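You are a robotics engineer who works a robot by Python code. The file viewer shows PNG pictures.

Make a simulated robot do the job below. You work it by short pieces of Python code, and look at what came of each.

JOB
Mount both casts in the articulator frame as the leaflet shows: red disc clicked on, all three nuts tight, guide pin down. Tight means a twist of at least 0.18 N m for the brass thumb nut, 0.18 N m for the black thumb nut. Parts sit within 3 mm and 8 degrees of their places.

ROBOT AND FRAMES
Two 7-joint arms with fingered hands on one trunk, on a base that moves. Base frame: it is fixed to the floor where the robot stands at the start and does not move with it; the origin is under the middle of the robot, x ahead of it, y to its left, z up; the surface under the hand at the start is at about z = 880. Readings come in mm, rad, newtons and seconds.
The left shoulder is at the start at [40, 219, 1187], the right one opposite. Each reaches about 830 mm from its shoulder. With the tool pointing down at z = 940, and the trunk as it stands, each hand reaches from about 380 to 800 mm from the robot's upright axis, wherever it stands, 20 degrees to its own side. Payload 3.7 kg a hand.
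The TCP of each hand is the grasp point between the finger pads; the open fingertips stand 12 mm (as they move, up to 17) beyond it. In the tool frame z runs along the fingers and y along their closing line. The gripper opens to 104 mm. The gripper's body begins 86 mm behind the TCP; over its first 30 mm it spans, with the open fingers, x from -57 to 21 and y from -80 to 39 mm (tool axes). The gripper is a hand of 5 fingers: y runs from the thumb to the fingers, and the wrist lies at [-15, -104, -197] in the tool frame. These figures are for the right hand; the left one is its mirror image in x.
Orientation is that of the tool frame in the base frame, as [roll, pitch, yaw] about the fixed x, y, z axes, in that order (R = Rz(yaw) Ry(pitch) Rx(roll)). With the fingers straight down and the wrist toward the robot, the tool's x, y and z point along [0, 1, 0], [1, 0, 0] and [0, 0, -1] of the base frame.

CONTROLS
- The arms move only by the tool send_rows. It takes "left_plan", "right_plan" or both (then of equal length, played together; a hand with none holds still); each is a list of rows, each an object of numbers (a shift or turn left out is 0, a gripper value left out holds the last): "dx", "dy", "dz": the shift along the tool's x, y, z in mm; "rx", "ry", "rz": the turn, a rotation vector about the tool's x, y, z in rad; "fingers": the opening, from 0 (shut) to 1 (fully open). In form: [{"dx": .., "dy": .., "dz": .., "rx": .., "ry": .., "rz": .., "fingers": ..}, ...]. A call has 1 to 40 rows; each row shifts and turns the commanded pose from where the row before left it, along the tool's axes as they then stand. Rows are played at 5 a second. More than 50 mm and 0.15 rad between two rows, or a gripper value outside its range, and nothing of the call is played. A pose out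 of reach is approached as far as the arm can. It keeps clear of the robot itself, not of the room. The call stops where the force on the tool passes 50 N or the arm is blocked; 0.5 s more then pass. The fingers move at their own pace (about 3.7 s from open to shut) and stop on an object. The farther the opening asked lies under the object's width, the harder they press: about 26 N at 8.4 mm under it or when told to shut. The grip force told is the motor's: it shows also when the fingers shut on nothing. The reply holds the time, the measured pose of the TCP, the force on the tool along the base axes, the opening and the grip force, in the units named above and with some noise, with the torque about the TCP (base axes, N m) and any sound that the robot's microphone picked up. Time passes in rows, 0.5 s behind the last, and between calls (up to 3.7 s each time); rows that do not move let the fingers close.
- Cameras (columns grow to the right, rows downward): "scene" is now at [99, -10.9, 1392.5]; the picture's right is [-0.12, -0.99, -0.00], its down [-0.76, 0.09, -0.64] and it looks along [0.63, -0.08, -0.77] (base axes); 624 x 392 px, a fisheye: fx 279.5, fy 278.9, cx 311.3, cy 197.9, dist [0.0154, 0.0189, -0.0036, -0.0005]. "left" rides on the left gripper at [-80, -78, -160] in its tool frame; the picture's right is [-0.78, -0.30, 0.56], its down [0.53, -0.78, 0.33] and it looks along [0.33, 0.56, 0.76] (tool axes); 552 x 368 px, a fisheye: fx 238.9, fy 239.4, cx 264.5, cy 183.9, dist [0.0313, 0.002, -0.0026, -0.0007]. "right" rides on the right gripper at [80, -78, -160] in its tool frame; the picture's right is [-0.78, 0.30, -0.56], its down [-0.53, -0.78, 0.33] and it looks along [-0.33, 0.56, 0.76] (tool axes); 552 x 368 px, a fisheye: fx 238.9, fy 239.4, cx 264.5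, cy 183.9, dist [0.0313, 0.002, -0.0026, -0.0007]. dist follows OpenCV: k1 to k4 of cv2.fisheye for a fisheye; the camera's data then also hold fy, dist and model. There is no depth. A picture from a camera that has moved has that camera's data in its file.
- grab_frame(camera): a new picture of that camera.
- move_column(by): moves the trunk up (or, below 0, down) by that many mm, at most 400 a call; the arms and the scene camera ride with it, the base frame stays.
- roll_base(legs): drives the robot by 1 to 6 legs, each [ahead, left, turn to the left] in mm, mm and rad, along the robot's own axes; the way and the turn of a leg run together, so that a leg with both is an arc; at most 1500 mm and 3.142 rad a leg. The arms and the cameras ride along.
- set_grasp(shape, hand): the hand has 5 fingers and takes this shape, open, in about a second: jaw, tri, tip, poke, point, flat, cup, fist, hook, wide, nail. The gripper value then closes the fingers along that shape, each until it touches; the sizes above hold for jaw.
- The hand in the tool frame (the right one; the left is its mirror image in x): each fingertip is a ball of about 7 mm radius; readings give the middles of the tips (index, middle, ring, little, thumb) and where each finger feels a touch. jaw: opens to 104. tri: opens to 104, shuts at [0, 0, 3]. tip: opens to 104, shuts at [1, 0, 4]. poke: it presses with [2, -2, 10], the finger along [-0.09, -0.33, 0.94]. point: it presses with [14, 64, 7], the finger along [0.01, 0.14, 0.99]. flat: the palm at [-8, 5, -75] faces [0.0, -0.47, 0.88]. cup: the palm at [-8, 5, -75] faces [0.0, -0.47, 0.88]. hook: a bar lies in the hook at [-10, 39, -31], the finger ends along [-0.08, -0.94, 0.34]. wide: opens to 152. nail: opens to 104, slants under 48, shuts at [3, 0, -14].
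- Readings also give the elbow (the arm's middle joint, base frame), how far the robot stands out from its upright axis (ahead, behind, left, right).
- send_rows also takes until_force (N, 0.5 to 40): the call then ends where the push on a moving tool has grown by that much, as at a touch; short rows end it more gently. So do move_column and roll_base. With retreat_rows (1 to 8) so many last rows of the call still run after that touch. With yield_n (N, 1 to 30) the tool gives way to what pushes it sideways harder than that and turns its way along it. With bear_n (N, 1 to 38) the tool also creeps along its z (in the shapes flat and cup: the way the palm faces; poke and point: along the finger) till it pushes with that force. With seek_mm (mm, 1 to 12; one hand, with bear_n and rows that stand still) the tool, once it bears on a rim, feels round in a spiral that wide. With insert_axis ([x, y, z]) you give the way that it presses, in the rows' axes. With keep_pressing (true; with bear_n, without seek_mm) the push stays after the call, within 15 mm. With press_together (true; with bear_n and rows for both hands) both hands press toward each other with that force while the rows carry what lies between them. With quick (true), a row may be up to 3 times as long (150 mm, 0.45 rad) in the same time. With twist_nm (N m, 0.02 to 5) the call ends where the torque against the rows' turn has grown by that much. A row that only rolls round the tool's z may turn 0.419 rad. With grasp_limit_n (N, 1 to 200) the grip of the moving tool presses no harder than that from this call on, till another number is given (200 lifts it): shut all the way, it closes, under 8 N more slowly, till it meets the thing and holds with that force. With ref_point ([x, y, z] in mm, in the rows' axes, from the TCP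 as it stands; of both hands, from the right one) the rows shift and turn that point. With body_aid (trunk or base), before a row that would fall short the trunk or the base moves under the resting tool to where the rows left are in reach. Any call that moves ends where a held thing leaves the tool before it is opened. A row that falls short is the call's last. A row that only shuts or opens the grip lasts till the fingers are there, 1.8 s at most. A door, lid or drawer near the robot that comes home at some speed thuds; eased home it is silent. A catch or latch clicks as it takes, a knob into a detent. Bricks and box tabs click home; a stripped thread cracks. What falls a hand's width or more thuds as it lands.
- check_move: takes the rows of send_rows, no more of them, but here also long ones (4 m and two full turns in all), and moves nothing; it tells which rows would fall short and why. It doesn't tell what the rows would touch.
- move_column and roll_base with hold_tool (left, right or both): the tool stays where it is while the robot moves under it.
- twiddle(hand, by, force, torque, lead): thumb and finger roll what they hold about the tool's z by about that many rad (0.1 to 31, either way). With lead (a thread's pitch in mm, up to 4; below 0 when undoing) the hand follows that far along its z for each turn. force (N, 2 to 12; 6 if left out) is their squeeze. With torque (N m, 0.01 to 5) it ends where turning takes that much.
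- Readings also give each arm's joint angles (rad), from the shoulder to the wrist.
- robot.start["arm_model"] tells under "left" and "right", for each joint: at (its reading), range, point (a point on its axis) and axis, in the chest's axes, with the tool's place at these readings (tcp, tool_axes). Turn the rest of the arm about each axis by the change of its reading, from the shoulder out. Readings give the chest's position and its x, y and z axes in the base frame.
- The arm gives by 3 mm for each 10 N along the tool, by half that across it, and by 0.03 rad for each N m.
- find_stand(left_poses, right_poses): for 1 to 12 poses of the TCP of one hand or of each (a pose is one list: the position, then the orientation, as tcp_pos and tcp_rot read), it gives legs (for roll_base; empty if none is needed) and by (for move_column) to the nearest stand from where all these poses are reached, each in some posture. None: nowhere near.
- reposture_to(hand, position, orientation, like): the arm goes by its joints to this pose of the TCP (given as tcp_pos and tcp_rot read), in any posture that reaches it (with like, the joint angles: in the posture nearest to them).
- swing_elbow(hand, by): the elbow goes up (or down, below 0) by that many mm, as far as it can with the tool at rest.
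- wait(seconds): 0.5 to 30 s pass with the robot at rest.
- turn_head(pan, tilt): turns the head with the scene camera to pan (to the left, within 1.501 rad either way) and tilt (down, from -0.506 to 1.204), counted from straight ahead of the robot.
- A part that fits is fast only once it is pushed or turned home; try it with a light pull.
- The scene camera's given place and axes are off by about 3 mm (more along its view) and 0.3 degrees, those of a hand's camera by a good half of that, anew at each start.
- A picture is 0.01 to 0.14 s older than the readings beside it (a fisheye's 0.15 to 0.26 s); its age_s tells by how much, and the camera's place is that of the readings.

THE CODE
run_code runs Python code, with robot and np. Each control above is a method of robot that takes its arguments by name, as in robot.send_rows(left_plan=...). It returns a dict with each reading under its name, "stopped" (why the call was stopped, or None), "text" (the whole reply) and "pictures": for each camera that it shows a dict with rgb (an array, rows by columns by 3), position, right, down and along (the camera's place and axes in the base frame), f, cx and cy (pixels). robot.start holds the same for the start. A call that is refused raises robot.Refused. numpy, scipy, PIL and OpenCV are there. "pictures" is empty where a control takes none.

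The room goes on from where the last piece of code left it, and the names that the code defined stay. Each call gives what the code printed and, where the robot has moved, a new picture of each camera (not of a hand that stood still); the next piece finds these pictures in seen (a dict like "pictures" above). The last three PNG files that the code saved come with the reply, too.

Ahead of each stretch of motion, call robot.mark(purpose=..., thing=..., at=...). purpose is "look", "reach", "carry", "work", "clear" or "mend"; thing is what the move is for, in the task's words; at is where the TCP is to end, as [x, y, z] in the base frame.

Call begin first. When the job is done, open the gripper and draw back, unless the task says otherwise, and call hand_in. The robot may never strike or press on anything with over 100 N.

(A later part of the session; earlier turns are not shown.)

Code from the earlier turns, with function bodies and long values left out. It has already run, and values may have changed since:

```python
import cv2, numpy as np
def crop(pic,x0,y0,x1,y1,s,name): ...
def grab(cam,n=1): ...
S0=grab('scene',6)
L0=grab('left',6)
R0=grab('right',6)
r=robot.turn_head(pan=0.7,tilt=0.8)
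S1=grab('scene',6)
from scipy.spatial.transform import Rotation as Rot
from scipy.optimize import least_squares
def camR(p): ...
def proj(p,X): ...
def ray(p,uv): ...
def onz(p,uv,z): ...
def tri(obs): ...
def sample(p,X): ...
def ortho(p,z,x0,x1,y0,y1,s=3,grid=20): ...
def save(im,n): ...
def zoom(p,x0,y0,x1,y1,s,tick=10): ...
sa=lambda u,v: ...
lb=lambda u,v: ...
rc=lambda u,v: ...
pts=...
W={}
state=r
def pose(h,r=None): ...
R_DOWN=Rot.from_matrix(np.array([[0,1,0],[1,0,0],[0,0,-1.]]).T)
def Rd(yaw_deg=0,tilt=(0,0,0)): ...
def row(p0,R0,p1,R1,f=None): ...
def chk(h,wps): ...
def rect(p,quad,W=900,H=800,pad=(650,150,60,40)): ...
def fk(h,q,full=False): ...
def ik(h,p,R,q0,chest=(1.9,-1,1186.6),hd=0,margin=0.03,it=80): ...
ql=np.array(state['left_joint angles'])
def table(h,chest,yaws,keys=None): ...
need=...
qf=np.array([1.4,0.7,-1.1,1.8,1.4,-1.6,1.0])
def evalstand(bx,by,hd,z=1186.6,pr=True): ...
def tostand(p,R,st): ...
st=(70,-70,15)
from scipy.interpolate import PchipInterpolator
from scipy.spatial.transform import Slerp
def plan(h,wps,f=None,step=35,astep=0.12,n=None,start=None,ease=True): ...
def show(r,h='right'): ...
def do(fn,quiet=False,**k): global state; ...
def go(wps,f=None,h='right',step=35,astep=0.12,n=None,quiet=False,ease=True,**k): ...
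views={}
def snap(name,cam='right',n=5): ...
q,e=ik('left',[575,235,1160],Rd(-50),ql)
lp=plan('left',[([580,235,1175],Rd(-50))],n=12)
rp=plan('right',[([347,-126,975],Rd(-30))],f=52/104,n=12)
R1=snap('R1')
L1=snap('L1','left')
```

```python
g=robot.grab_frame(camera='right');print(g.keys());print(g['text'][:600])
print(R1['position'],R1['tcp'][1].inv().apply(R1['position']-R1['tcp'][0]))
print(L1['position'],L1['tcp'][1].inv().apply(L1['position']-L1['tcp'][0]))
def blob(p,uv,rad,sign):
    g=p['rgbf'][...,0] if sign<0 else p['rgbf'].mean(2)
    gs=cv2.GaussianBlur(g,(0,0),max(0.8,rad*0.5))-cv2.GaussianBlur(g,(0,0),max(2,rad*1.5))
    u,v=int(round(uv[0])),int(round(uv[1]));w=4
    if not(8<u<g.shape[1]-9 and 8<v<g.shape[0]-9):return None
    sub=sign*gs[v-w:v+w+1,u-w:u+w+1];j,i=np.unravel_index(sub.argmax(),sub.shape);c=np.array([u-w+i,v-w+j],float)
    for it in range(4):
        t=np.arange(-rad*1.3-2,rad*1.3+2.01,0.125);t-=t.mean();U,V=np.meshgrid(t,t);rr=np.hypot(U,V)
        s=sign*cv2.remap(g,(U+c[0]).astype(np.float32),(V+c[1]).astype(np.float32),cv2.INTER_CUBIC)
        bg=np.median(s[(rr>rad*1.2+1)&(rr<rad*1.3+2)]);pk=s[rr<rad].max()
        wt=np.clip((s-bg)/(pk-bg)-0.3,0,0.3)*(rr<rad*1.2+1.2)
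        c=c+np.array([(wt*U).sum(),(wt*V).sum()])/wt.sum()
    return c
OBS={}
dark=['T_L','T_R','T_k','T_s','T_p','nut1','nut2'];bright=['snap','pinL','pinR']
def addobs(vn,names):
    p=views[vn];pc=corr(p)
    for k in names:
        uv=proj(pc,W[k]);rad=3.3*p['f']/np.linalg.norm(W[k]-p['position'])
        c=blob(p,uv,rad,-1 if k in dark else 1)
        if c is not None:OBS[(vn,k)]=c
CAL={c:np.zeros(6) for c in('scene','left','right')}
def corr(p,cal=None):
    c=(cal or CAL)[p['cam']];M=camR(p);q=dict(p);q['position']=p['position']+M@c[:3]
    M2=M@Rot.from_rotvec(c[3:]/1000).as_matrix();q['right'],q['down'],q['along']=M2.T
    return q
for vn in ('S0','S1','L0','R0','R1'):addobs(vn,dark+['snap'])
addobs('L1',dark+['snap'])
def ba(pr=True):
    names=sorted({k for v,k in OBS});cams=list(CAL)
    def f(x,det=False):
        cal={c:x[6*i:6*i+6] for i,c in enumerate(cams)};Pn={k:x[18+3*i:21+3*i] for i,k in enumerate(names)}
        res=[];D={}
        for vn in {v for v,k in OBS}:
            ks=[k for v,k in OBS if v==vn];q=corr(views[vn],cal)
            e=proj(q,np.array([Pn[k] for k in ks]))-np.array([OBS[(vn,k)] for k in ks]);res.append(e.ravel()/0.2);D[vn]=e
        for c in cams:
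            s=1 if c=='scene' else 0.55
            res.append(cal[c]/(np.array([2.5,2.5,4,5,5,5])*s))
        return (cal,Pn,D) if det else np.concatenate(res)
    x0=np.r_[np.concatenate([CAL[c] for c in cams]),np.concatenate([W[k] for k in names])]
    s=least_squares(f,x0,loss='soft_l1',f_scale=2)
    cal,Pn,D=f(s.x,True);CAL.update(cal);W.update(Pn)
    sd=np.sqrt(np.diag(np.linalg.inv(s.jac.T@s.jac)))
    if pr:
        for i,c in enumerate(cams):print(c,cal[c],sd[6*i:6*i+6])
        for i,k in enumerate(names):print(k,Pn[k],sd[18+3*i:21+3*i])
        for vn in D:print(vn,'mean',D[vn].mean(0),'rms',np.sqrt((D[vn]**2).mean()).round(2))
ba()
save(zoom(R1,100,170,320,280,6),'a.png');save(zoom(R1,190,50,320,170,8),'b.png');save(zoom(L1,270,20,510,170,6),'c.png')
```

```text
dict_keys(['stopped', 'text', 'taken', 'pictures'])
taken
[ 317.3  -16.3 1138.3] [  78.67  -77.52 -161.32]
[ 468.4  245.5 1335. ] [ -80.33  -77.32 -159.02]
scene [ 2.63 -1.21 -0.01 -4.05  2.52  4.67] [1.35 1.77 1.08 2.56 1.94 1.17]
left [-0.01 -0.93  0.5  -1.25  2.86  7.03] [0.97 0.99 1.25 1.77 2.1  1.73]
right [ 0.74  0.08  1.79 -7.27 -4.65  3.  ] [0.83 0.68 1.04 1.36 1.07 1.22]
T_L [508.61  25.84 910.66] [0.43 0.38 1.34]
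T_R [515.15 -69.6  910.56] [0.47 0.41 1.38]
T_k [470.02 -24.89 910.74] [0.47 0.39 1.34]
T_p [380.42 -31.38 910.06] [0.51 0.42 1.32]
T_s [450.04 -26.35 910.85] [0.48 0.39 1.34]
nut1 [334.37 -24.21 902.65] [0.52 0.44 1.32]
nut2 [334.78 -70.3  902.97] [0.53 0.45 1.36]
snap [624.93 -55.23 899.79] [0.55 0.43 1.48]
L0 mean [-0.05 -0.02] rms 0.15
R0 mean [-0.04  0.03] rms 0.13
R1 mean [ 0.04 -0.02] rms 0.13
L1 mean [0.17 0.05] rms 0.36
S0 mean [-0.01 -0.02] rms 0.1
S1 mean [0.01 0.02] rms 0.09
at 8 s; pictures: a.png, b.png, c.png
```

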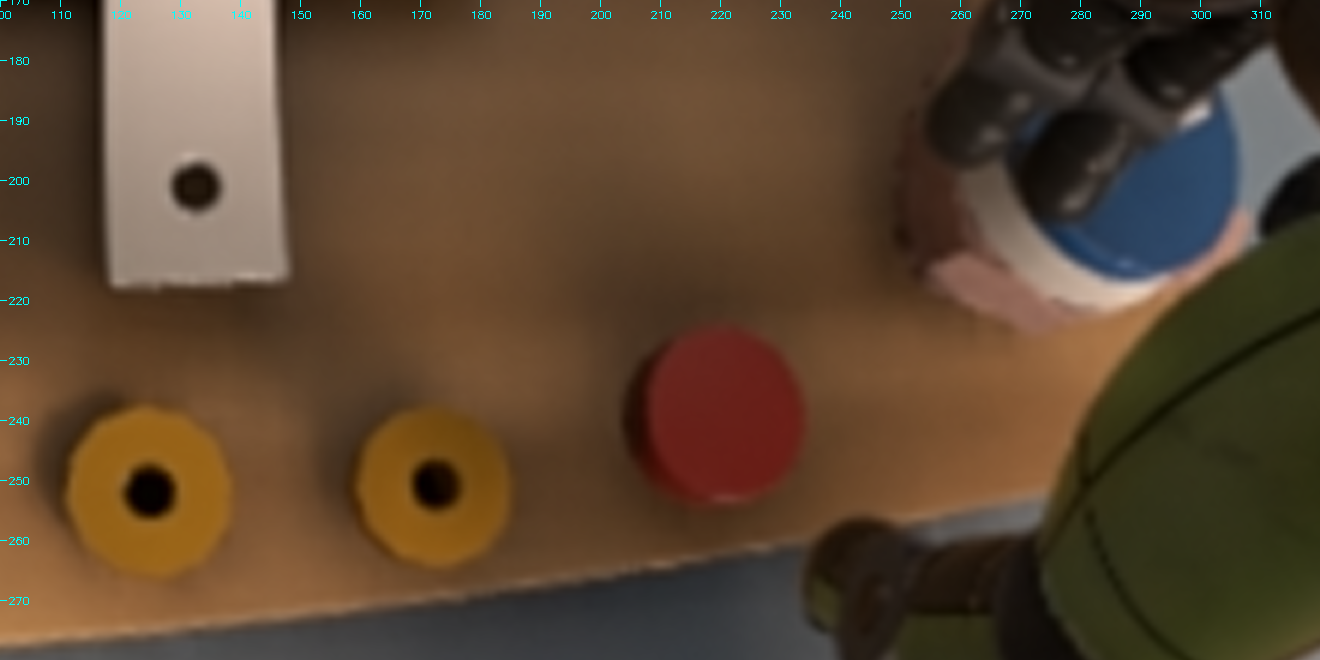

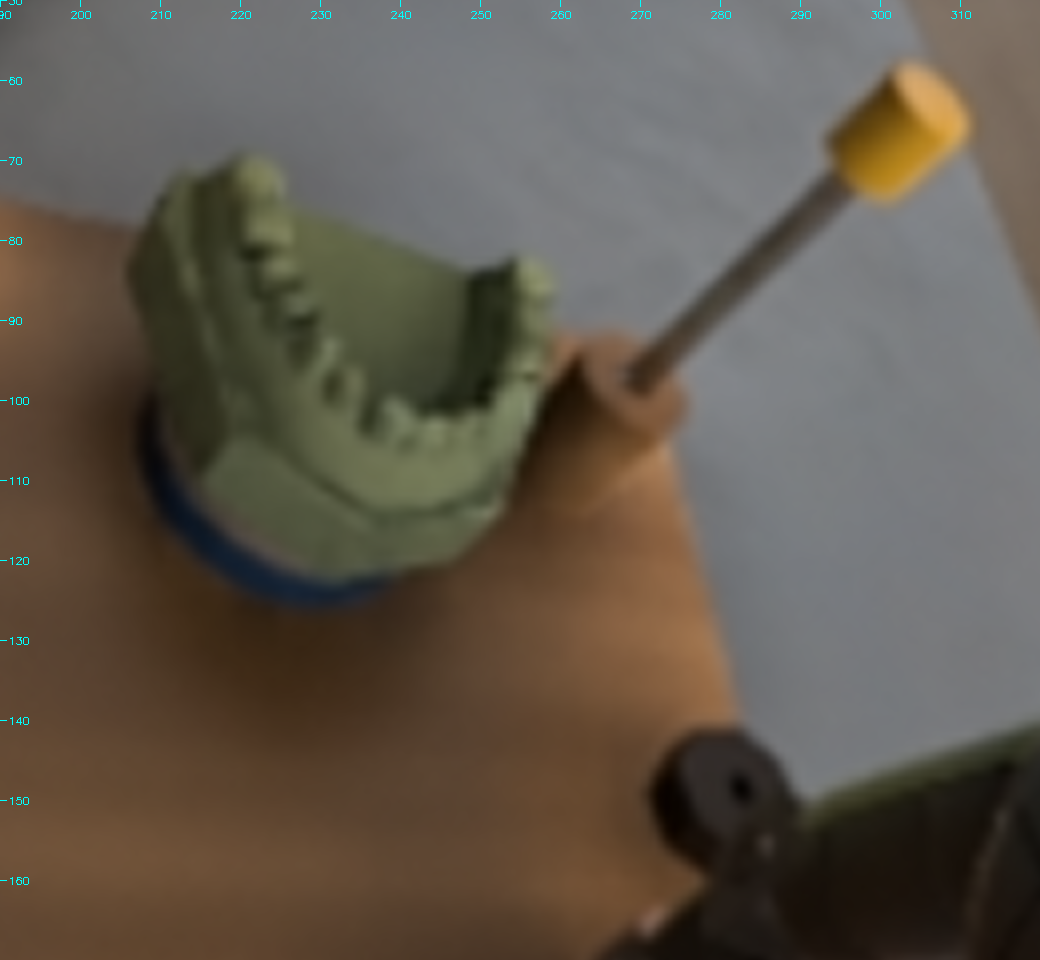

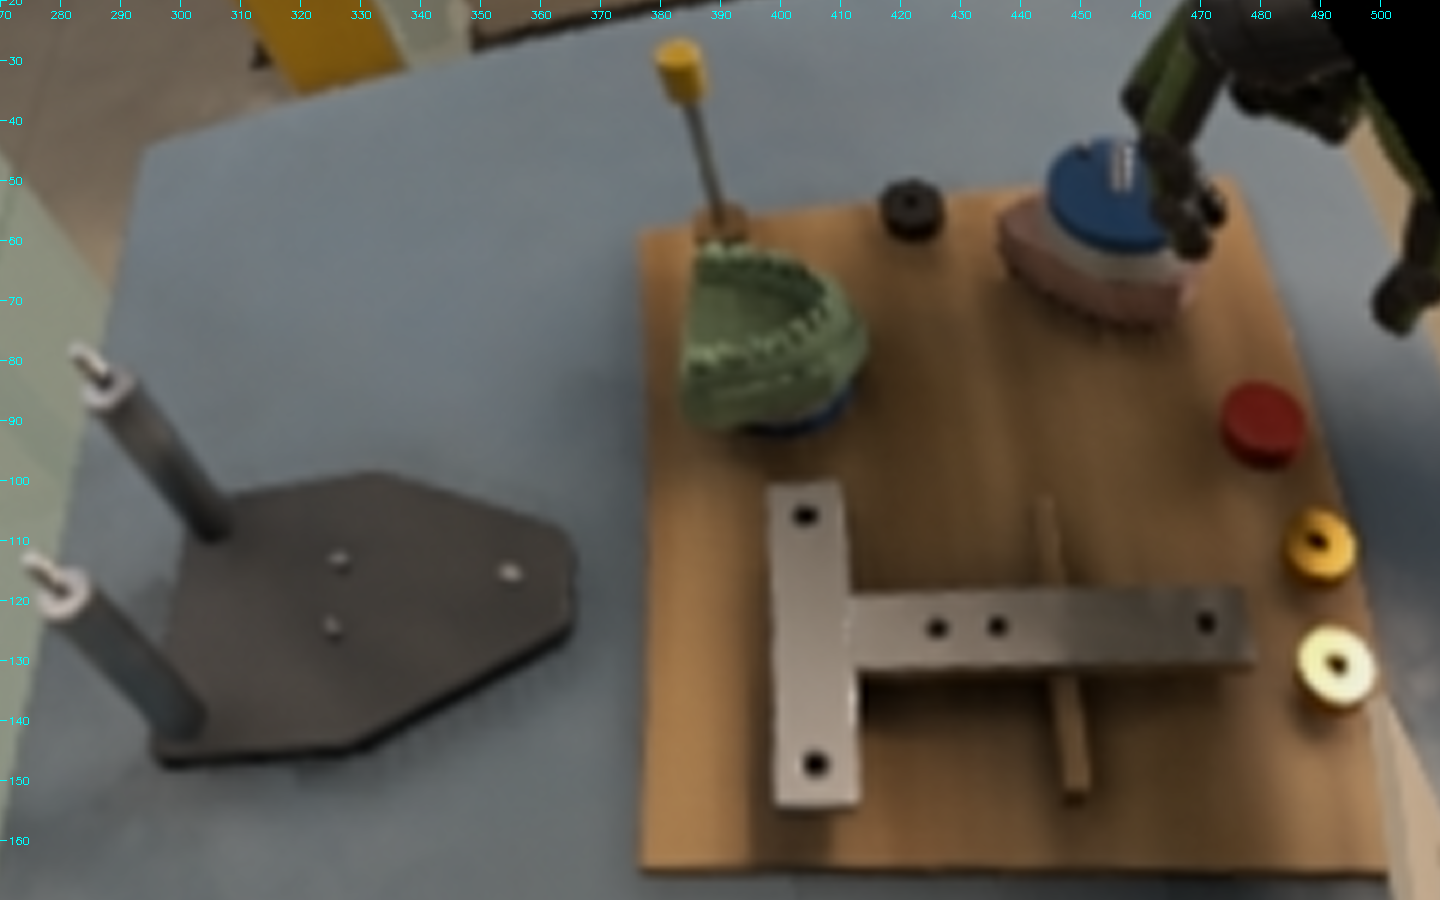

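```python
from scipy.spatial import ConvexHull
def circ(c,r,n=48,R=None):
    a=np.arange(n)*2*np.pi/n;v=np.stack([r*np.cos(a),r*np.sin(a),0*a],1)
    return np.asarray(c,float)+(v if R is None else R.apply(v))
def hull(p,X):
    uv=proj(p,X);return uv[ConvexHull(uv).vertices]
def resamp(poly,n):
    q=np.vstack([poly,poly[:1]]);s=np.r_[0,np.cumsum(np.linalg.norm(np.diff(q,axis=0),axis=1))]
    t=np.arange(n)*s[-1]/n;f=lambda t:np.stack([np.interp(t%s[-1],s,q[:,0]),np.interp(t%s[-1],s,q[:,1])],1)
    d=f(t+.3)-f(t-.3);d/=np.linalg.norm(d,axis=1)[:,None]
    return f(t),np.stack([d[:,1],-d[:,0]],1)
def edges(p,uv,nr,w=2.5,chan=None,thr=3):
    t=np.arange(-w-0.5,w+.51,0.125);Q=(uv[:,None]+nr[:,None]*t[None,:,None]).astype(np.float32)
    s=cv2.remap(p['rgbf'],Q[...,0],Q[...,1],cv2.INTER_CUBIC)
    d=s[:,8:]-s[:,:-8];tt=t[4:-4]
    g=np.linalg.norm(d,axis=2) if chan is None else -(d@np.array(chan,float))
    i=g.argmax(1);m=g.max(1);wt=np.clip(g-0.7*m[:,None],0,None)*(abs(tt[None]-tt[i][:,None])<1.2)
    o=(wt*tt).sum(1)/np.maximum(wt.sum(1),1e-9);ok=(m>thr)&(abs(tt[i])<w-0.1)
    return (uv+nr*o[:,None])[ok]
def sdist(p,X,E):
    eq=ConvexHull(proj(p,X)).equations;return (E@eq[:,:2].T+eq[:,2]).max(1)
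def fitsil(vs,model,x0,chan=None,thr=4,ws=(3,2,1.5),prior=None,keep=None,pr=True):
    x=np.array(x0,float);ps=[corr(views[v]) if isinstance(v,str) else v for v in vs]
    for w in ws:
        Es=[]
        for i,p in enumerate(ps):
            uv,nr=resamp(hull(p,model(x)),70)
            if keep:k=keep(i,uv,nr);uv,nr=uv[k],nr[k]
            Es.append(edges(p,uv,nr,w,chan,thr))
        def f(x):
            r=[sdist(p,model(x),E)/0.25 for p,E in zip(ps,Es)]
            if prior is not None:r.append((x-np.array(x0))/np.array(prior))
            return np.concatenate(r)
        s=least_squares(f,x,loss='cauchy',x_scale=1.0,diff_step=None);x=s.x
    if pr:print('fit',x,'n',[len(E) for E in Es],'med',[np.median(abs(sdist(p,model(x),E))).round(2) for p,E in zip(ps,Es)])
    return x
def overlay(v,curves,c=None,half=30,s=8,gain=1.0):
    p=corr(views[v]) if isinstance(v,str) else v
    c=proj(p,np.mean(np.vstack(curves),0) if c is None else c);x0,y0=int(c[0]-half),int(c[1]-half)
    q=dict(p);q['rgbf']=255*(np.clip(p['rgbf'],0,255)/255)**(1/gain)
    im=zoom(q,x0,y0,x0+2*half,y0+2*half,s)
    cols=[(0,255,0),(0,255,255),(255,0,255),(255,255,0),(255,80,80)]
    for i,X in enumerate(curves):
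        for u in (proj(p,np.atleast_2d(X))-[x0,y0])*s:cv2.circle(im,(int(round(u[0])),int(round(u[1]))),1,cols[i%5],-1)
    return im
cyl=lambda x:np.vstack([circ([x[0],x[1],x[2]],x[4]),circ([x[0],x[1],x[3]],x[4])])
xr=fitsil(['R1','R0','L0','L1','S0'],cyl,[345.5,-125,888,898,15],chan=(1,-1.5,0))
save(np.hstack([overlay(v,[cyl(xr)],half=20,s=8,gain=1.4) for v in ['R1','R0','L0','L1','S0']]),'a.png')
for k in ['b1','b2','b3','b4','blk','studtop','studbot','key','pinL','pinR','postLsh','postRsh','pintop']:
    a,b,c=pts[k];o=[(corr(S0),sa(*a)),(corr(L0),lb(*b)),(corr(R0),rc(*c))]
    if k=='b1':o+=[(corr(R1),(85,60.3)),(corr(L1),(376.5,164.7))]
    if k=='b4':o+=[(corr(R1),(64,279.5))]
    X,res=tri(o);W[k]=X;print(k,X,*res)
```

```text
fit [ 345.45 -124.53  889.52  900.12   15.75] n [69, 70, 70, 70, 70] med [np.float64(0.14), np.float64(0.15), np.float64(0.13), np.float64(0.19), np.float64(0.16)]
b1 [567.42  54.69 887.27] [0.1 0.3] [-0.4 -0.1] [-0.1 -0.2] [0.6 0.1] [ 0.1 -0.1]
b2 [ 586.91 -242.94  887.71] [-0.4 -0.2] [ 0.  -0.5] [-0.1  0.6]
b3 [ 329.92 -261.27  887.35] [-0.3 -0.1] [ 0.1 -0.2] [0.  0.3]
b4 [308.57  36.31 887.79] [-0.2 -0.1] [-0.1  0.2] [0.  0.2] [ 0.4 -0.2]
blk [ 469.72 -231.63  902.98] [-0.3 -0.2] [-0.1 -0.4] [-0.2  0.5]
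studtop [ 390.32 -197.44  959.61] [-0.1 -0.1] [-0.1 -0.8] [-0.5  0.5]
studbot [ 389.22 -198.64  938.99] [-0.4 -0. ] [ 0.1 -0.6] [-0.2  0.5]
key [ 400.6  -214.79  945.08] [-0.4 -0.1] [ 0.1 -0.3] [0.  0.4]
pinL [690.64 -33.71 903.11] [0.1 0. ] [-0.1  0.1] [ 0.  -0.1]
pinR [695.16 -65.21 901.46] [-0.1 -0. ] [0.1 0. ] [0.  0.1]
postLsh [750.69   2.52 988.07] [-0.2  0.1] [ 0.1 -0.4] [-0.2  0.1]
postRsh [758.15 -92.12 987.57] [-0.  -0.1] [-0.1 -0.1] [-0.1  0.2]
pintop [ 544.15 -210.01 1004.25] [-0.3  0.1] [ 0.2 -0.3] [-0.   0.1]
at 8 s; pictures: a.png
```

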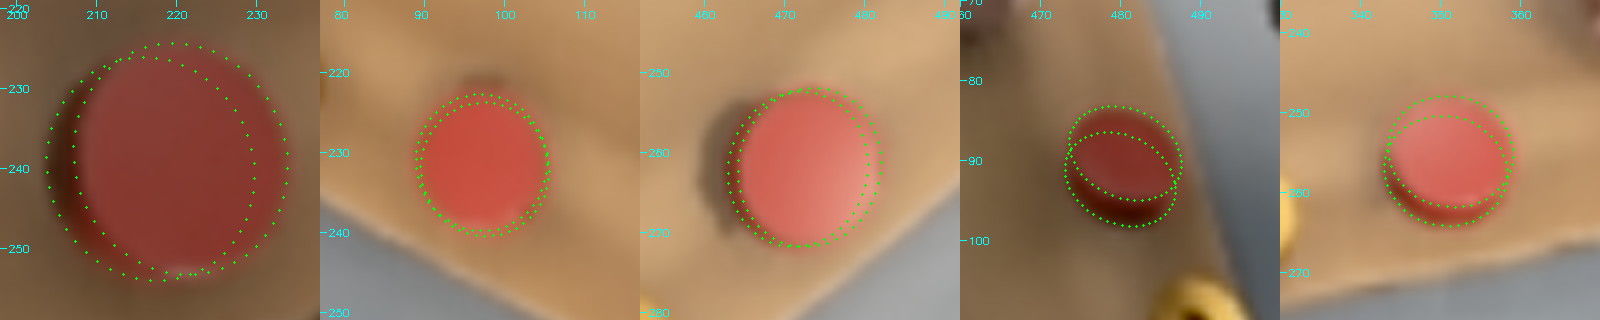

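```python
HE=[]
def addhe(p,tp):
    HE.append(np.r_[tp[1].inv().apply(p['position']-tp[0]),(tp[1].inv()*Rot.from_matrix(camR(p))).as_rotvec()])
addhe(R0,pose('right',robot.start));addhe(R0,pose('right',r))
def tcp_of(p):
    h=np.mean(HE,0);R=Rot.from_matrix(camR(p))*Rot.from_rotvec(h[3:]).inv()
    return p['position']-R.apply(h[:3]),R
def now():return tcp_of(grab('right',1))
def ang(R):return (R*R_DOWN.inv()).as_euler('zyx',degrees=True)
print(np.array(HE));p_,R_=now();print(p_,ang(R_))
robot.mark(purpose='reach',thing='red disc',at=[345.4,-124.5,900])
rows=plan('right',[([346,-124.7,900.5],Rd(-31))],f=44/104,step=16,start=now())
do('send_rows',right_plan=rows+[{}])
R2=snap('R2');print(tcp_of(R2)[0],ang(tcp_of(R2)[1]))
def tips(p,r=None):
    t,R=tcp_of(p);return t+R.apply(np.array((r or state)['right_fingertips']))
save(overlay('R2',[cyl(xr),tips(R2)],half=60,s=8,gain=1.6),'a.png')
```

```text
[[  80.3   -78.15 -162.03   -0.67    0.67    2.51]
 [  80.72  -78.74 -162.07   -0.68    0.67    2.51]]
[ 344.92 -125.17  976.19] [-29.87   0.11   0.01]
time: 9.5
right_tcp_pos: [346.2, -124.3, 902.8]
right_tcp_rot: [3.133, 0.003, 1.031]
right_wrist_force: [1.5, 0.1, 0.2]
right_torque: [0.02, -0.01, 0.02]
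right_opening: 43.5
right_grasp_force: 0.1
right_shape: tri
right_fingertips: [[8.3, 29.2, 4.8], [-8.6, 28.8, 3.8], [-25.4, -6.8, -54.5], [-35.9, -8.2, -61.9], [-0.1, -29.4, 2.5]]
right_joint angles: [1.726, 0.426, -2.096, 2.396, -2.185, 1.707, -0.565]
right_elbow: [334.2, -335.1, 1220.6]
right joints allow a turn about the tool's z of: [4.363, -1.571]
chest position: [2.9, 0.9, 1185.9]
[ 345.86 -124.18  900.38] [-30.92  -0.26  -0.32]
at 10 s; pictures: scene, right, a.png
```

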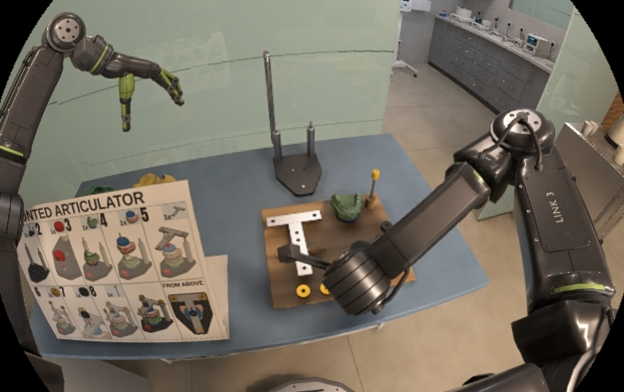

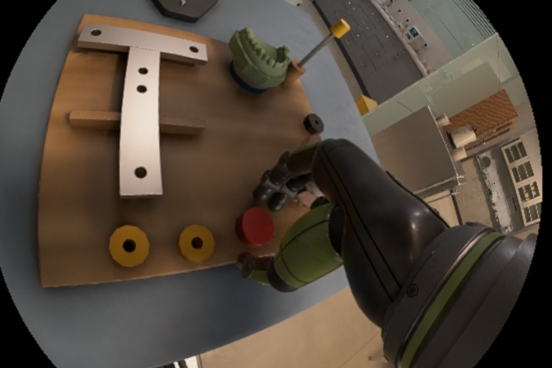

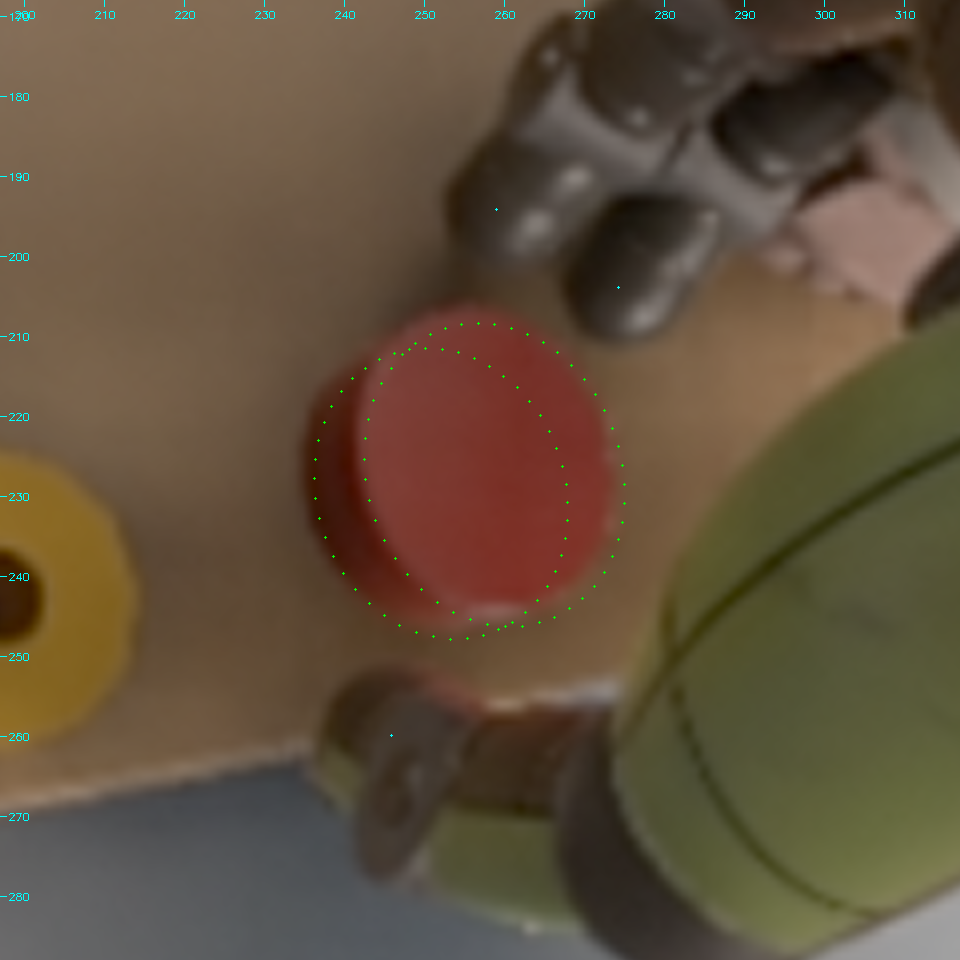

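```python
R2b=snap('R2b');print(R2b['position'],R2['position'],R2b['age_s'],tcp_of(R2b)[0],ang(tcp_of(R2b)[1]))
do('wait',seconds=0.5)
R2c=snap('R2c');print(R2c['position'],tcp_of(R2c)[0],ang(tcp_of(R2c)[1]),ang(pose('right')[1]))
save(np.hstack([overlay(v,[cyl(xr),tips(views[v])],half=45,s=8,gain=1.6) for v in ('R2b','R2c')]),'a.png')
```

```text
[ 319.2  -13.9 1061.7] [ 319.2  -13.9 1061.7] 0.257 [ 345.86 -124.18  900.38] [-30.92  -0.26  -0.32]
time: 10.0
right_tcp_pos: [346.1, -124.6, 902.8]
right_tcp_rot: [3.133, 0.003, 1.032]
right_wrist_force: [0.2, -0.3, -0.7]
right_mean force: [-0.09, -0.16, -0.28]
right_torque: [-0.01, -0.01, 0.0]
right_opening: 43.5
right_grasp_force: 0.1
right_shape: tri
right_fingertips: [[8.3, 29.2, 4.8], [-8.6, 28.8, 3.8], [-25.4, -6.8, -54.5], [-35.9, -8.2, -61.9], [-0.1, -29.4, 2.5]]
right_joint angles: [1.726, 0.426, -2.096, 2.396, -2.187, 1.707, -0.565]
right_elbow: [332.7, -335.0, 1224.2]
chest position: [2.9, 0.8, 1185.9]
[ 319.1  -14.1 1061.8] [ 345.77 -124.35  900.47] [-30.9   -0.25  -0.31] [-30.87  -0.33  -0.4 ]
at 10 s; pictures: scene, a.png
```

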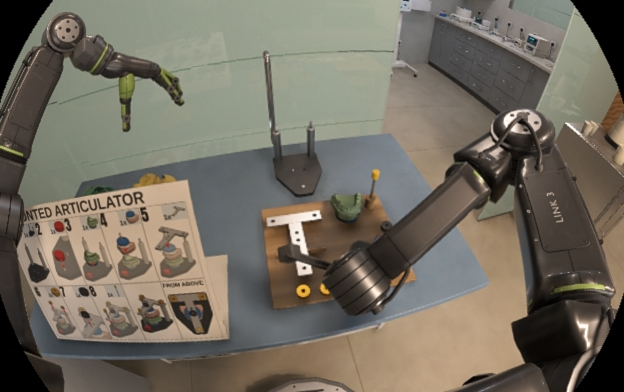

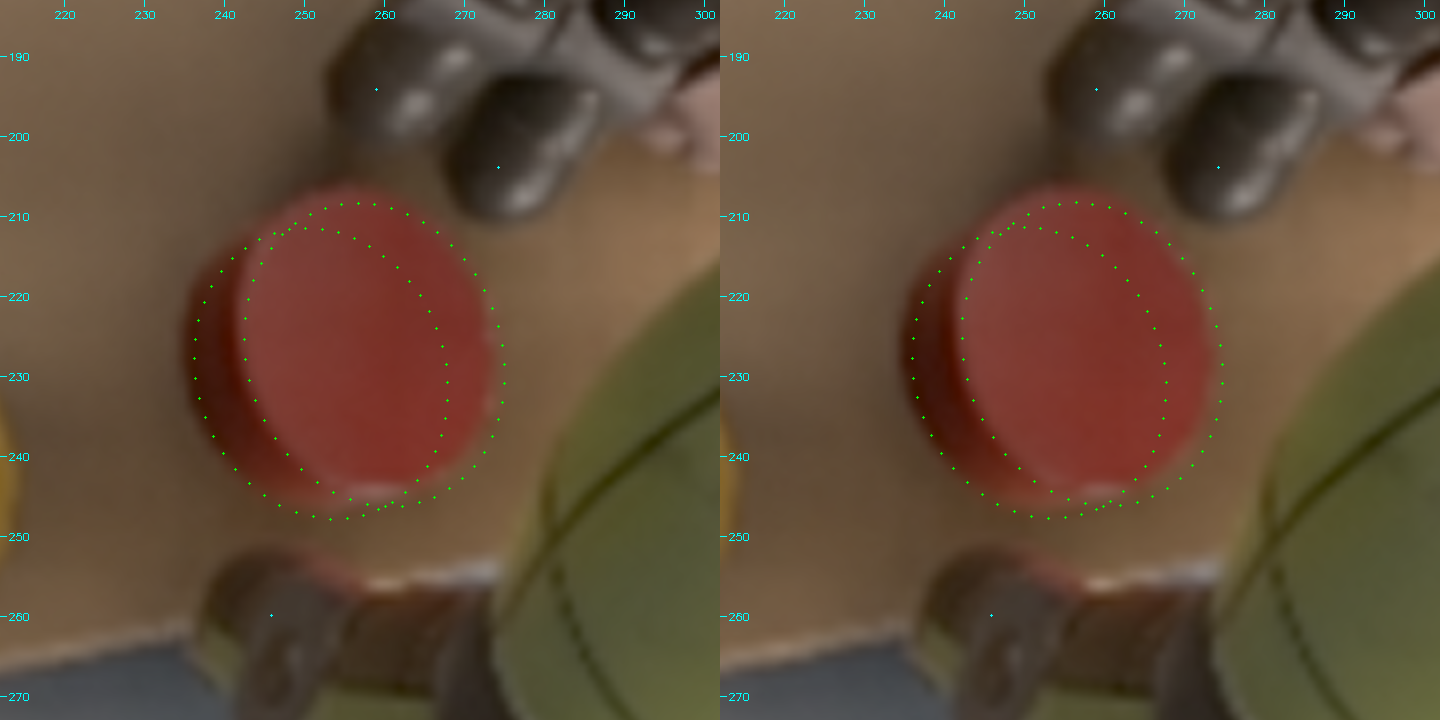

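```python
views['R0']['tcp']=pose('right',robot.start);views['L0']['tcp']=pose('left',robot.start)
addobs('R2c',dark)
for v in('R0','R1','R2c','L0','L1'):
    p=views[v];print(v,p['tcp'][1].inv().apply(p['position']-p['tcp'][0]),(p['tcp'][1].inv()*Rot.from_matrix(camR(p))).as_rotvec()*1000)
print([ (k,(proj(corr(R2c),W[k])-OBS[('R2c',k)]).round(1)) for k in dark])
import copy
CAL0=copy.deepcopy(CAL);W0=copy.deepcopy(W)
ba()
corr_given=corr
NOM={'right':(np.array([80,-78,-160.]),Rot.from_rotvec(np.mean([(views[v]['tcp'][1].inv()*Rot.from_matrix(camR(views[v]))).as_rotvec() for v in('R0','R1','R2c')],0))),
     'left':(np.array([-80,-78,-160.]),Rot.from_rotvec(np.mean([(views[v]['tcp'][1].inv()*Rot.from_matrix(camR(views[v]))).as_rotvec() for v in('L0','L1')],0)))}
def corr_tcp(p,cal=None):
    q=dict(p)
    if p['cam']!='scene':
        t,R=p['tcp'];q['position']=t+R.apply(NOM[p['cam']][0]);q['right'],q['down'],q['along']=(R*NOM[p['cam']][1]).as_matrix().T
    return corr_given(q,cal)
corr=corr_tcp
print('--- by tcp');ba()
```

```text
R0 [  80.3   -78.15 -162.03] [-672.73  671.64 2506.71]
R1 [  78.67  -77.52 -161.32] [-673.42  669.04 2507.07]
R2c [  80.51  -78.5  -159.92] [-673.03  669.52 2507.21]
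L0 [ -79.38  -78.43 -158.3 ] [ -674.51  -673.88 -2506.43]
L1 [ -80.33  -77.32 -159.02] [ -672.52  -673.38 -2502.73]
[('T_L', array([0.1, 0.1])), ('T_R', array([0.9, 0.2])), ('T_k', array([0.6, 0.5])), ('T_s', array([0.7, 0.8])), ('T_p', array([0.8, 2. ])), ('nut1', array([0.8, 1.9])), ('nut2', array([1.4, 1.6]))]
scene [ 2.03  0.06  0.34 -2.75  3.27  4.3 ] [1.31 1.68 1.1  2.4  1.88 1.13]
left [-0.5  -0.31 -0.14 -0.53  3.71  7.23] [1.   0.95 1.28 1.68 2.16 1.74]
right [ 1.65  2.12  1.44 -4.86 -6.85  5.48] [0.86 0.67 1.03 1.13 0.82 1.14]
T_L [508.11  26.01 910.6 ] [0.42 0.38 1.35]
T_R [514.67 -69.52 910.29] [0.45 0.39 1.38]
T_k [469.38 -24.75 910.67] [0.45 0.38 1.36]
T_p [379.7  -31.16 910.47] [0.49 0.41 1.36]
T_s [449.34 -26.16 910.87] [0.46 0.38 1.36]
nut1 [333.78 -24.03 902.94] [0.49 0.43 1.37]
nut2 [334.18 -69.99 902.82] [0.5  0.46 1.39]
snap [624.5  -55.2  899.99] [0.55 0.41 1.49]
L0 mean [-0.08 -0.01] rms 0.13
R2c mean [0.15 0.17] rms 0.2
R0 mean [0.04 0.13] rms 0.14
R1 mean [-0.22 -0.44] rms 0.48
L1 mean [0.19 0.03] rms 0.35
S0 mean [-0.01 -0.01] rms 0.09
S1 mean [0.01 0.01] rms 0.07
--- by tcp
scene [ 2.66 -5.46 -2.46 -5.52  1.78  3.45] [1.37 2.1  1.1  2.94 1.97 1.24]
left [ 0.11 -1.54  1.73  0.27 -0.19  7.04] [0.95 1.04 1.29 1.83 1.96 1.83]
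right [ 1.1  -0.38  0.59  1.58 -1.18  4.03] [0.85 0.72 1.02 1.27 0.89 1.24]
T_L [511.02  26.1  912.55] [0.46 0.43 1.34]
T_R [517.6  -69.15 912.96] [0.48 0.46 1.37]
T_k [472.48 -24.67 912.71] [0.49 0.43 1.35]
T_p [383.05 -31.27 911.79] [0.55 0.45 1.36]
T_s [452.52 -26.13 912.75] [0.5  0.43 1.35]
nut1 [337.09 -24.24 903.66] [0.55 0.48 1.36]
nut2 [337.56 -70.31 904.16] [0.56 0.5  1.43]
snap [627.05 -54.55 902.87] [0.53 0.5  1.48]
L0 mean [-0.12 -0.07] rms 0.28
R2c mean [-0.31  0.15] rms 0.28
R0 mean [-0.23  0.1 ] rms 0.23
R1 mean [ 1.09 -0.31] rms 0.82
L1 mean [0.23 0.09] rms 0.4
S0 mean [-0.05 -0.04] rms 0.14
S1 mean [0.05 0.04] rms 0.14
at 10 s; pictures: none, as the robot has not moved
```

```python
corr=corr_given
for k in [k for k in OBS if k[0] in('R1','L1')]:del OBS[k]
L2=snap('L2','left');addobs('L2',['T_L','T_R','T_k','T_s','snap'])
ba()
do('send_rows',right_plan=[{'dz':1.2}]*7,until_force=2)
R3=snap('R3');print(R3['position'],tcp_of(R3)[0])
```

```text
scene [ 2.12 -0.59 -0.34 -2.09  2.9   3.68] [1.3  1.71 1.07 2.49 1.88 1.14]
left [-0.29 -0.8   0.5  -0.15  1.31  4.65] [0.97 0.98 1.29 1.77 2.11 1.79]
right [ 1.05  1.03  1.64 -4.01 -3.68  3.79] [0.82 0.67 1.   1.21 0.88 1.15]
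T_L [509.74  26.11 909.96] [0.45 0.4  1.3 ]
T_R [516.61 -69.5  909.74] [0.49 0.42 1.33]
T_k [471.22 -24.72 909.97] [0.49 0.4  1.31]
T_p [381.57 -31.24 909.25] [0.56 0.42 1.4 ]
T_s [451.14 -26.14 910.17] [0.49 0.4  1.31]
nut1 [335.27 -24.15 901.84] [0.53 0.44 1.4 ]
nut2 [335.66 -70.23 901.72] [0.52 0.47 1.35]
snap [626.23 -54.94 900.17] [0.54 0.46 1.52]
L2 mean [0.06 0.03] rms 0.06
L0 mean [-0.03 -0.02] rms 0.12
R2c mean [0.02 0.  ] rms 0.07
R0 mean [-0.02  0.  ] rms 0.11
S0 mean [-0.01 -0.02] rms 0.09
S1 mean [0.02 0.02] rms 0.07
time: 11.4
right_tcp_pos: [345.9, -124.8, 899.9]
right_tcp_rot: [3.133, 0.003, 1.032]
right_wrist_force: [0.5, 0.4, -0.3]
right_torque: [0.0, -0.06, 0.01]
right_opening: 44.5
right_grasp_force: 0.1
right_shape: tri
right_fingertips: [[8.3, 29.2, 4.8], [-8.6, 28.7, 3.2], [-25.4, -6.8, -54.5], [-35.9, -8.2, -61.9], [-0.1, -29.4, 2.5]]
right_joint angles: [1.721, 0.428, -2.103, 2.395, -2.194, 1.705, -0.564]
right_elbow: [332.8, -336.0, 1220.4]
right joints allow a turn about the tool's z of: [4.363, -1.571]
chest position: [3.0, 0.8, 1185.9]
stopped in row 4 (right hand): the force on the tool changed by as much as was asked; the commanded pose now lies on the row's line, as far along as the tool got
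[ 318.7  -15.7 1059.7] [ 345.2  -126.05  898.41]
at 11 s; pictures: scene
```

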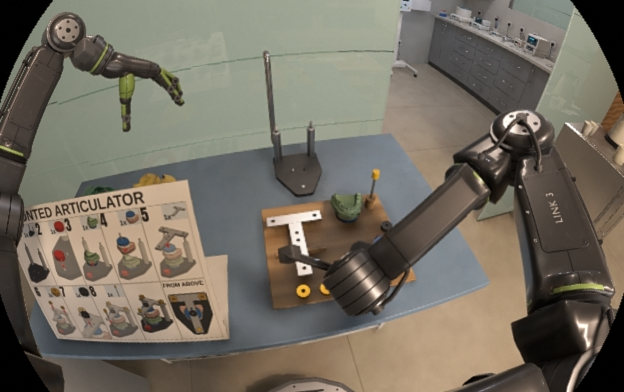

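```python
R3=snap('R3');addobs('R3',dark)
print(R3['position'],[ (k,(proj(corr(R3),W[k])-OBS[('R3',k)]).round(1)) for k in dark])
do('send_rows',right_plan=[{'dz':-1.0,'fingers':36/104},{'fingers':0},{}],grasp_limit_n=22)
```

```text
[ 318.7  -15.7 1059.7] [('T_L', array([-1.1, -0.8])), ('T_R', array([-1.1, -1. ])), ('T_k', array([-1.3, -1. ])), ('T_s', array([-1.3, -1. ])), ('T_p', array([-1.8, -1.1])), ('nut1', array([-2. , -1.4])), ('nut2', array([-1.9, -1.1]))]
time: 13.5
right_tcp_pos: [344.9, -124.5, 900.6]
right_tcp_rot: [3.133, 0.003, 1.031]
right_wrist_force: [0.2, -0.5, -0.1]
right_mean force: [0.18, 0.26, 0.1]
right_torque: [0.0, 0.03, -0.02]
right_opening: 23.9
right_grasp_force: 15.2
right_shape: tri
right_fingertips: [[8.7, 18.9, 4.9], [-9.7, 19.1, 5.4], [-24.8, -7.0, -62.2], [-35.8, -6.8, -67.4], [-0.2, -20.2, 3.3]]
right_touch: [[7.7, 15.6, 3.9], [-6.0, 14.8, 4.1], -, -, [0.4, -14.4, 3.1]]
right_joint angles: [1.723, 0.426, -2.098, 2.395, -2.189, 1.707, -0.564]
right_elbow: [333.7, -336.4, 1223.3]
right joints allow a turn about the tool's z of: [4.363, -1.571]
chest position: [2.9, 0.8, 1185.9]
at 14 s; pictures: scene, right
```

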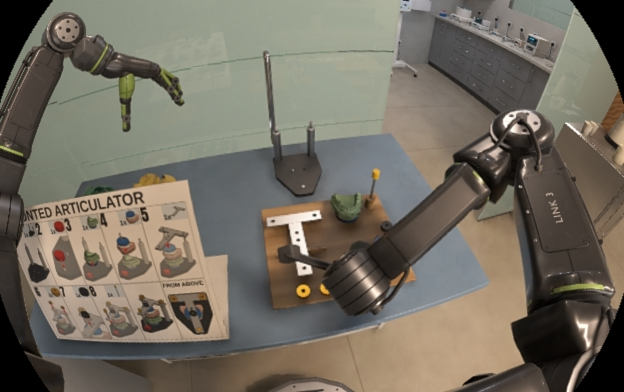

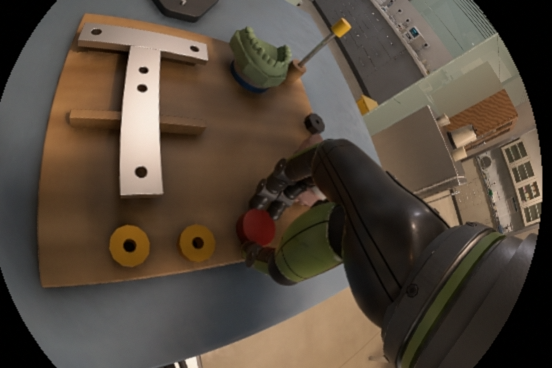

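```python
R4=snap('R4');R4['tcp']=pose('right')
print(R4['position'],R4['tcp'][1].inv().apply(R4['position']-R4['tcp'][0]))
views['R1']['sig']=4;views['L1']['sig']=4
def corr(p,cal=None,dv=None):
    q=dict(p);d=p.get('dv',np.zeros(6)) if dv is None else dv
    if p['cam']!='scene':
        t,R=p['tcp'];R2_=Rot.from_matrix(camR(p))*NOM[p['cam']][1].inv()
        R=Rot.from_rotvec(d[3:]/1000)*R*Rot.from_rotvec(0.5*(R.inv()*R2_).as_rotvec());t=t+d[:3];q['T']=(t,R)
        q['position']=t+R.apply(NOM[p['cam']][0]);M=(R*NOM[p['cam']][1]).as_matrix()
    else:
        q['position']=p['position']+d[:3];M=Rot.from_rotvec(d[3:]/1000).as_matrix()@camR(p)
    q['right'],q['down'],q['along']=M.T
    return corr_given(q,cal)
SIG={}
def ba(pr=True):
    names=sorted({k for v,k in OBS});cams=list(CAL);vns=sorted({v for v,k in OBS});nv=len(vns);o=18+6*nv
    ks={vn:[k for v,k in OBS if v==vn] for vn in vns}
    def fv(x,j):
        vn=vns[j];cal={c:x[6*i:6*i+6] for i,c in enumerate(cams)}
        X=np.array([x[o+3*names.index(k):o+3*names.index(k)+3] for k in ks[vn]])
        e=proj(corr(views[vn],cal,x[18+6*j:24+6*j]),X)-np.array([OBS[(vn,k)] for k in ks[vn]])
        return (e/np.array([SIG.get((vn,k),0.15) for k in ks[vn]])[:,None]).ravel()
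    pr_=np.concatenate([np.array([2.5,2.5,4,5,5,5])*(1 if c=='scene' else 0.55) for c in cams]+[np.array([2,2,2,1.5,1.5,1.5] if views[v]['cam']=='scene' else [.3,.3,.3,1.2,1.2,1.2])*views[v].get('sig',1) for v in vns])
    x=np.concatenate([CAL[c] for c in cams]+[views[v].get('dv',np.zeros(6)) for v in vns]+[W[k] for k in names])
    for it in range(5):
        Js=[];rs=[]
        for j,vn in enumerate(vns):
            r0=fv(x,j);J=np.zeros((len(r0),len(x)));ci=cams.index(views[vn]['cam'])
            for i in list(range(6*ci,6*ci+6))+list(range(18+6*j,24+6*j)):
                y=x.copy();y[i]+=0.01;J[:,i]=(fv(y,j)-r0)/0.01
            for a in range(3):
                y=x.copy();y[o+a::3]+=0.01;d=(fv(y,j)-r0)/0.01
                for m,k in enumerate(ks[vn]):J[2*m:2*m+2,o+3*names.index(k)+a]=d[2*m:2*m+2]
            w=1/np.sqrt(1+(r0/3)**2) if it>1 else np.ones(len(r0))
            Js.append(J*w[:,None]);rs.append(r0*w)
        Jp=np.eye(len(x))[:o]/pr_[:,None];J=np.vstack(Js+[Jp]);rr=np.concatenate(rs+[x[:o]/pr_])
        H=J.T@J+1e-6*np.eye(len(x));x=x-np.linalg.solve(H,J.T@rr)
    sd=np.sqrt(np.diag(np.linalg.inv(H)))
    for i,c in enumerate(cams):CAL[c]=x[6*i:6*i+6]
    for j,v in enumerate(vns):views[v]['dv']=x[18+6*j:24+6*j]
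    for i,k in enumerate(names):W[k]=x[o+3*i:o+3*i+3]
    if pr:
        for i,c in enumerate(cams):print(c,CAL[c],sd[6*i:6*i+6])
        for i,k in enumerate(names):
            if pr is True or k in pr:print(k,W[k],sd[o+3*i:o+3*i+3])
        for j,v in enumerate(vns):
            if pr is True or v in pr:print(v,views[v]['dv'],'chi',np.sqrt((fv(x,j)**2).mean()).round(2))
addobs('R4',dark);addobs('R1',dark+['snap'])
ba()
for k,(a,b,c) in pts.items():
    if k in ('b1','b2','b3','b4'):print(k,tri([(corr(S0),sa(*a)),(corr(L0),lb(*b)),(corr(R0),rc(*c))])[0])
xr=fitsil(['R2c','R1','R0','L0','L1','S0'],cyl,xr,chan=(1,-1.5,0))
def tips(v,r=None):
    t,R=corr(views[v])['T'];return t+R.apply(np.array((r or state)['right_fingertips']))
def ball(p,c,r=7):
    d=c-p['position'];d/=np.linalg.norm(d);return circ(c,r,24,Rot.align_vectors([d],[[0,0,1]])[0])
xh=fitsil(['R4'],lambda x:cyl([x[0],x[1],xr[2],xr[3],xr[4]]),xr[:2],chan=(1,-1.5,0))
t,R=corr(R4)['T'];print('disc in tool',R.inv().apply(np.r_[xh,xr[2]]-t))
save(overlay('R4',[cyl(np.r_[xh,xr[2:]]),np.vstack([ball(corr(R4),c) for c in tips('R4')[[0,1,4]]])],half=45,s=10,gain=1.7),'a.png')
```

```text
[ 320.3  -14.7 1060.4] [  81.06  -76.16 -160.7 ]
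scene [ 2.33 -0.66  2.57 -0.87  1.98  0.17] [1.64 1.79 1.94 2.73 2.34 2.5 ]
left [-0.68 -0.68  2.26 -1.08  0.85  1.52] [1.   0.94 1.28 1.78 2.03 1.94]
right [ 0.07 -1.13  0.98  0.41 -0.8   2.23] [0.91 0.89 1.09 1.72 1.47 1.64]
T_L [511.09  26.52 911.01] [0.67 0.67 1.36]
T_R [518.1 -68.7 911.2] [0.69 0.68 1.37]
T_k [472.73 -24.21 911.24] [0.69 0.67 1.35]
T_p [383.33 -30.91 910.73] [0.76 0.72 1.39]
T_s [452.7  -25.66 911.43] [0.7  0.68 1.35]
nut1 [337.25 -24.03 903.47] [0.79 0.75 1.42]
nut2 [337.84 -69.84 903.18] [0.79 0.77 1.37]
snap [627.63 -53.96 901.03] [0.73 0.71 1.51]
L0 [ 0.13  0.25 -0.03  1.09  0.14  0.81] chi 0.64
L2 [-0.22 -0.09  0.02 -0.41  1.02 -0.93] chi 0.31
R0 [-0.21 -0.03  0.19  0.43  0.48 -0.26] chi 0.79
R1 [ 0.21 -1.   -0.54 -2.85 -0.81 -1.38] chi 0.41
R2c [-0.53  0.04 -0.53 -0.57  0.44 -0.25] chi 0.29
R3 [-0.02 -0.25  0.09  0.17 -0.4   0.04] chi 0.2
R4 [ 0.79  0.18  0.29  0.26 -0.34  0.24] chi 0.21
S0 [ 1.14  0.26  0.15  0.01 -0.26  0.67] chi 0.46
S1 [ 0.95 -1.66 -0.4  -0.3   0.19 -0.81] chi 0.4
b1 [569.26  55.19 888.94]
b2 [ 590.56 -241.38  889.01]
b3 [ 333.81 -260.27  889.02]
b4 [311.39  35.96 888.34]
fit [ 348.92 -123.97  889.54  901.17   15.57] n [70, 70, 70, 70, 70, 70] med [np.float64(0.16), np.float64(0.1), np.float64(0.07), np.float64(0.18), np.float64(0.43), np.float64(0.14)]
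fit [ 347.71 -123.68] n [58] med [np.float64(0.12)]
disc in tool [ 1.61  1.31 11.36]
at 14 s; pictures: a.png
```

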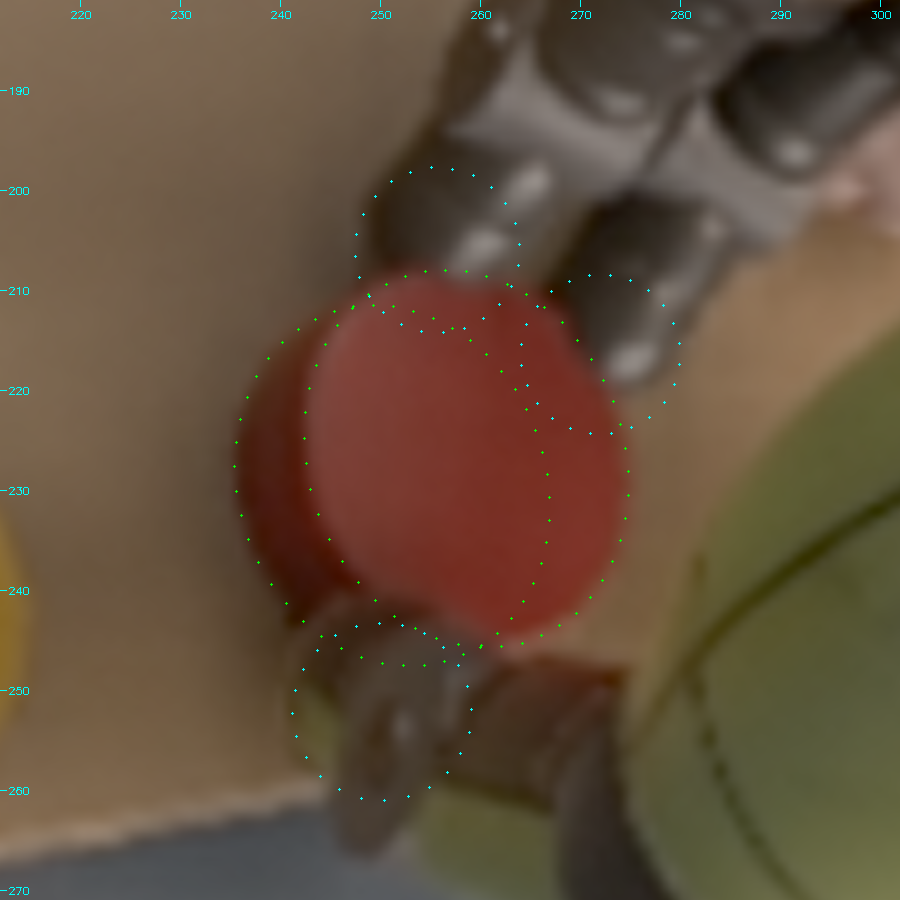

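```python
off_red=np.array([1.6,1.3,11.4])
Rg=Rd(-8);tgt=np.array([627.6,-54,934])-Rg.apply(off_red)
robot.mark(purpose='carry',thing='red disc',at=[626,-55,905])
rows=plan('right',[([352,-121,945],Rd(-31)),([450,-75,985],Rd(-24)),([585,-56,975],Rd(-11)),(tgt,Rg)],step=32)
do('send_rows',right_plan=rows+[{},{}])
R5=snap('R5');S3=snap('S3','scene');L3=snap('L3','left')
save(zoom(R5,130,80,330,290,5),'a.png')
```

```text
time: 17.1
right_tcp_pos: [628.4, -55.2, 945.3]
right_tcp_rot: [-3.133, -0.003, 1.43]
right_wrist_force: [0.1, 0.1, 0.9]
right_mean force: [0.06, 0.3, 0.0]
right_torque: [0.01, -0.01, -0.02]
right_opening: 23.7
right_grasp_force: 15.5
right_shape: tri
right_fingertips: [[8.7, 18.9, 4.9], [-9.0, 19.5, 2.7], [-24.8, -3.7, -65.8], [-37.1, -6.2, -71.2], [-0.2, -20.2, 3.3]]
right_touch: [[7.9, 16.2, 4.2], [-5.7, 14.7, 2.9], -, -, [0.3, -15.3, 3.1]]
right_joint angles: [1.695, 0.271, -1.915, 1.312, -2.023, 1.096, -1.759]
right_elbow: [348.2, -287.9, 1215.6]
right joints allow a turn about the tool's z of: [1.047, -0.698]
chest position: [4.3, 1.5, 1186.2]
at 17 s; pictures: scene, right, a.png
```

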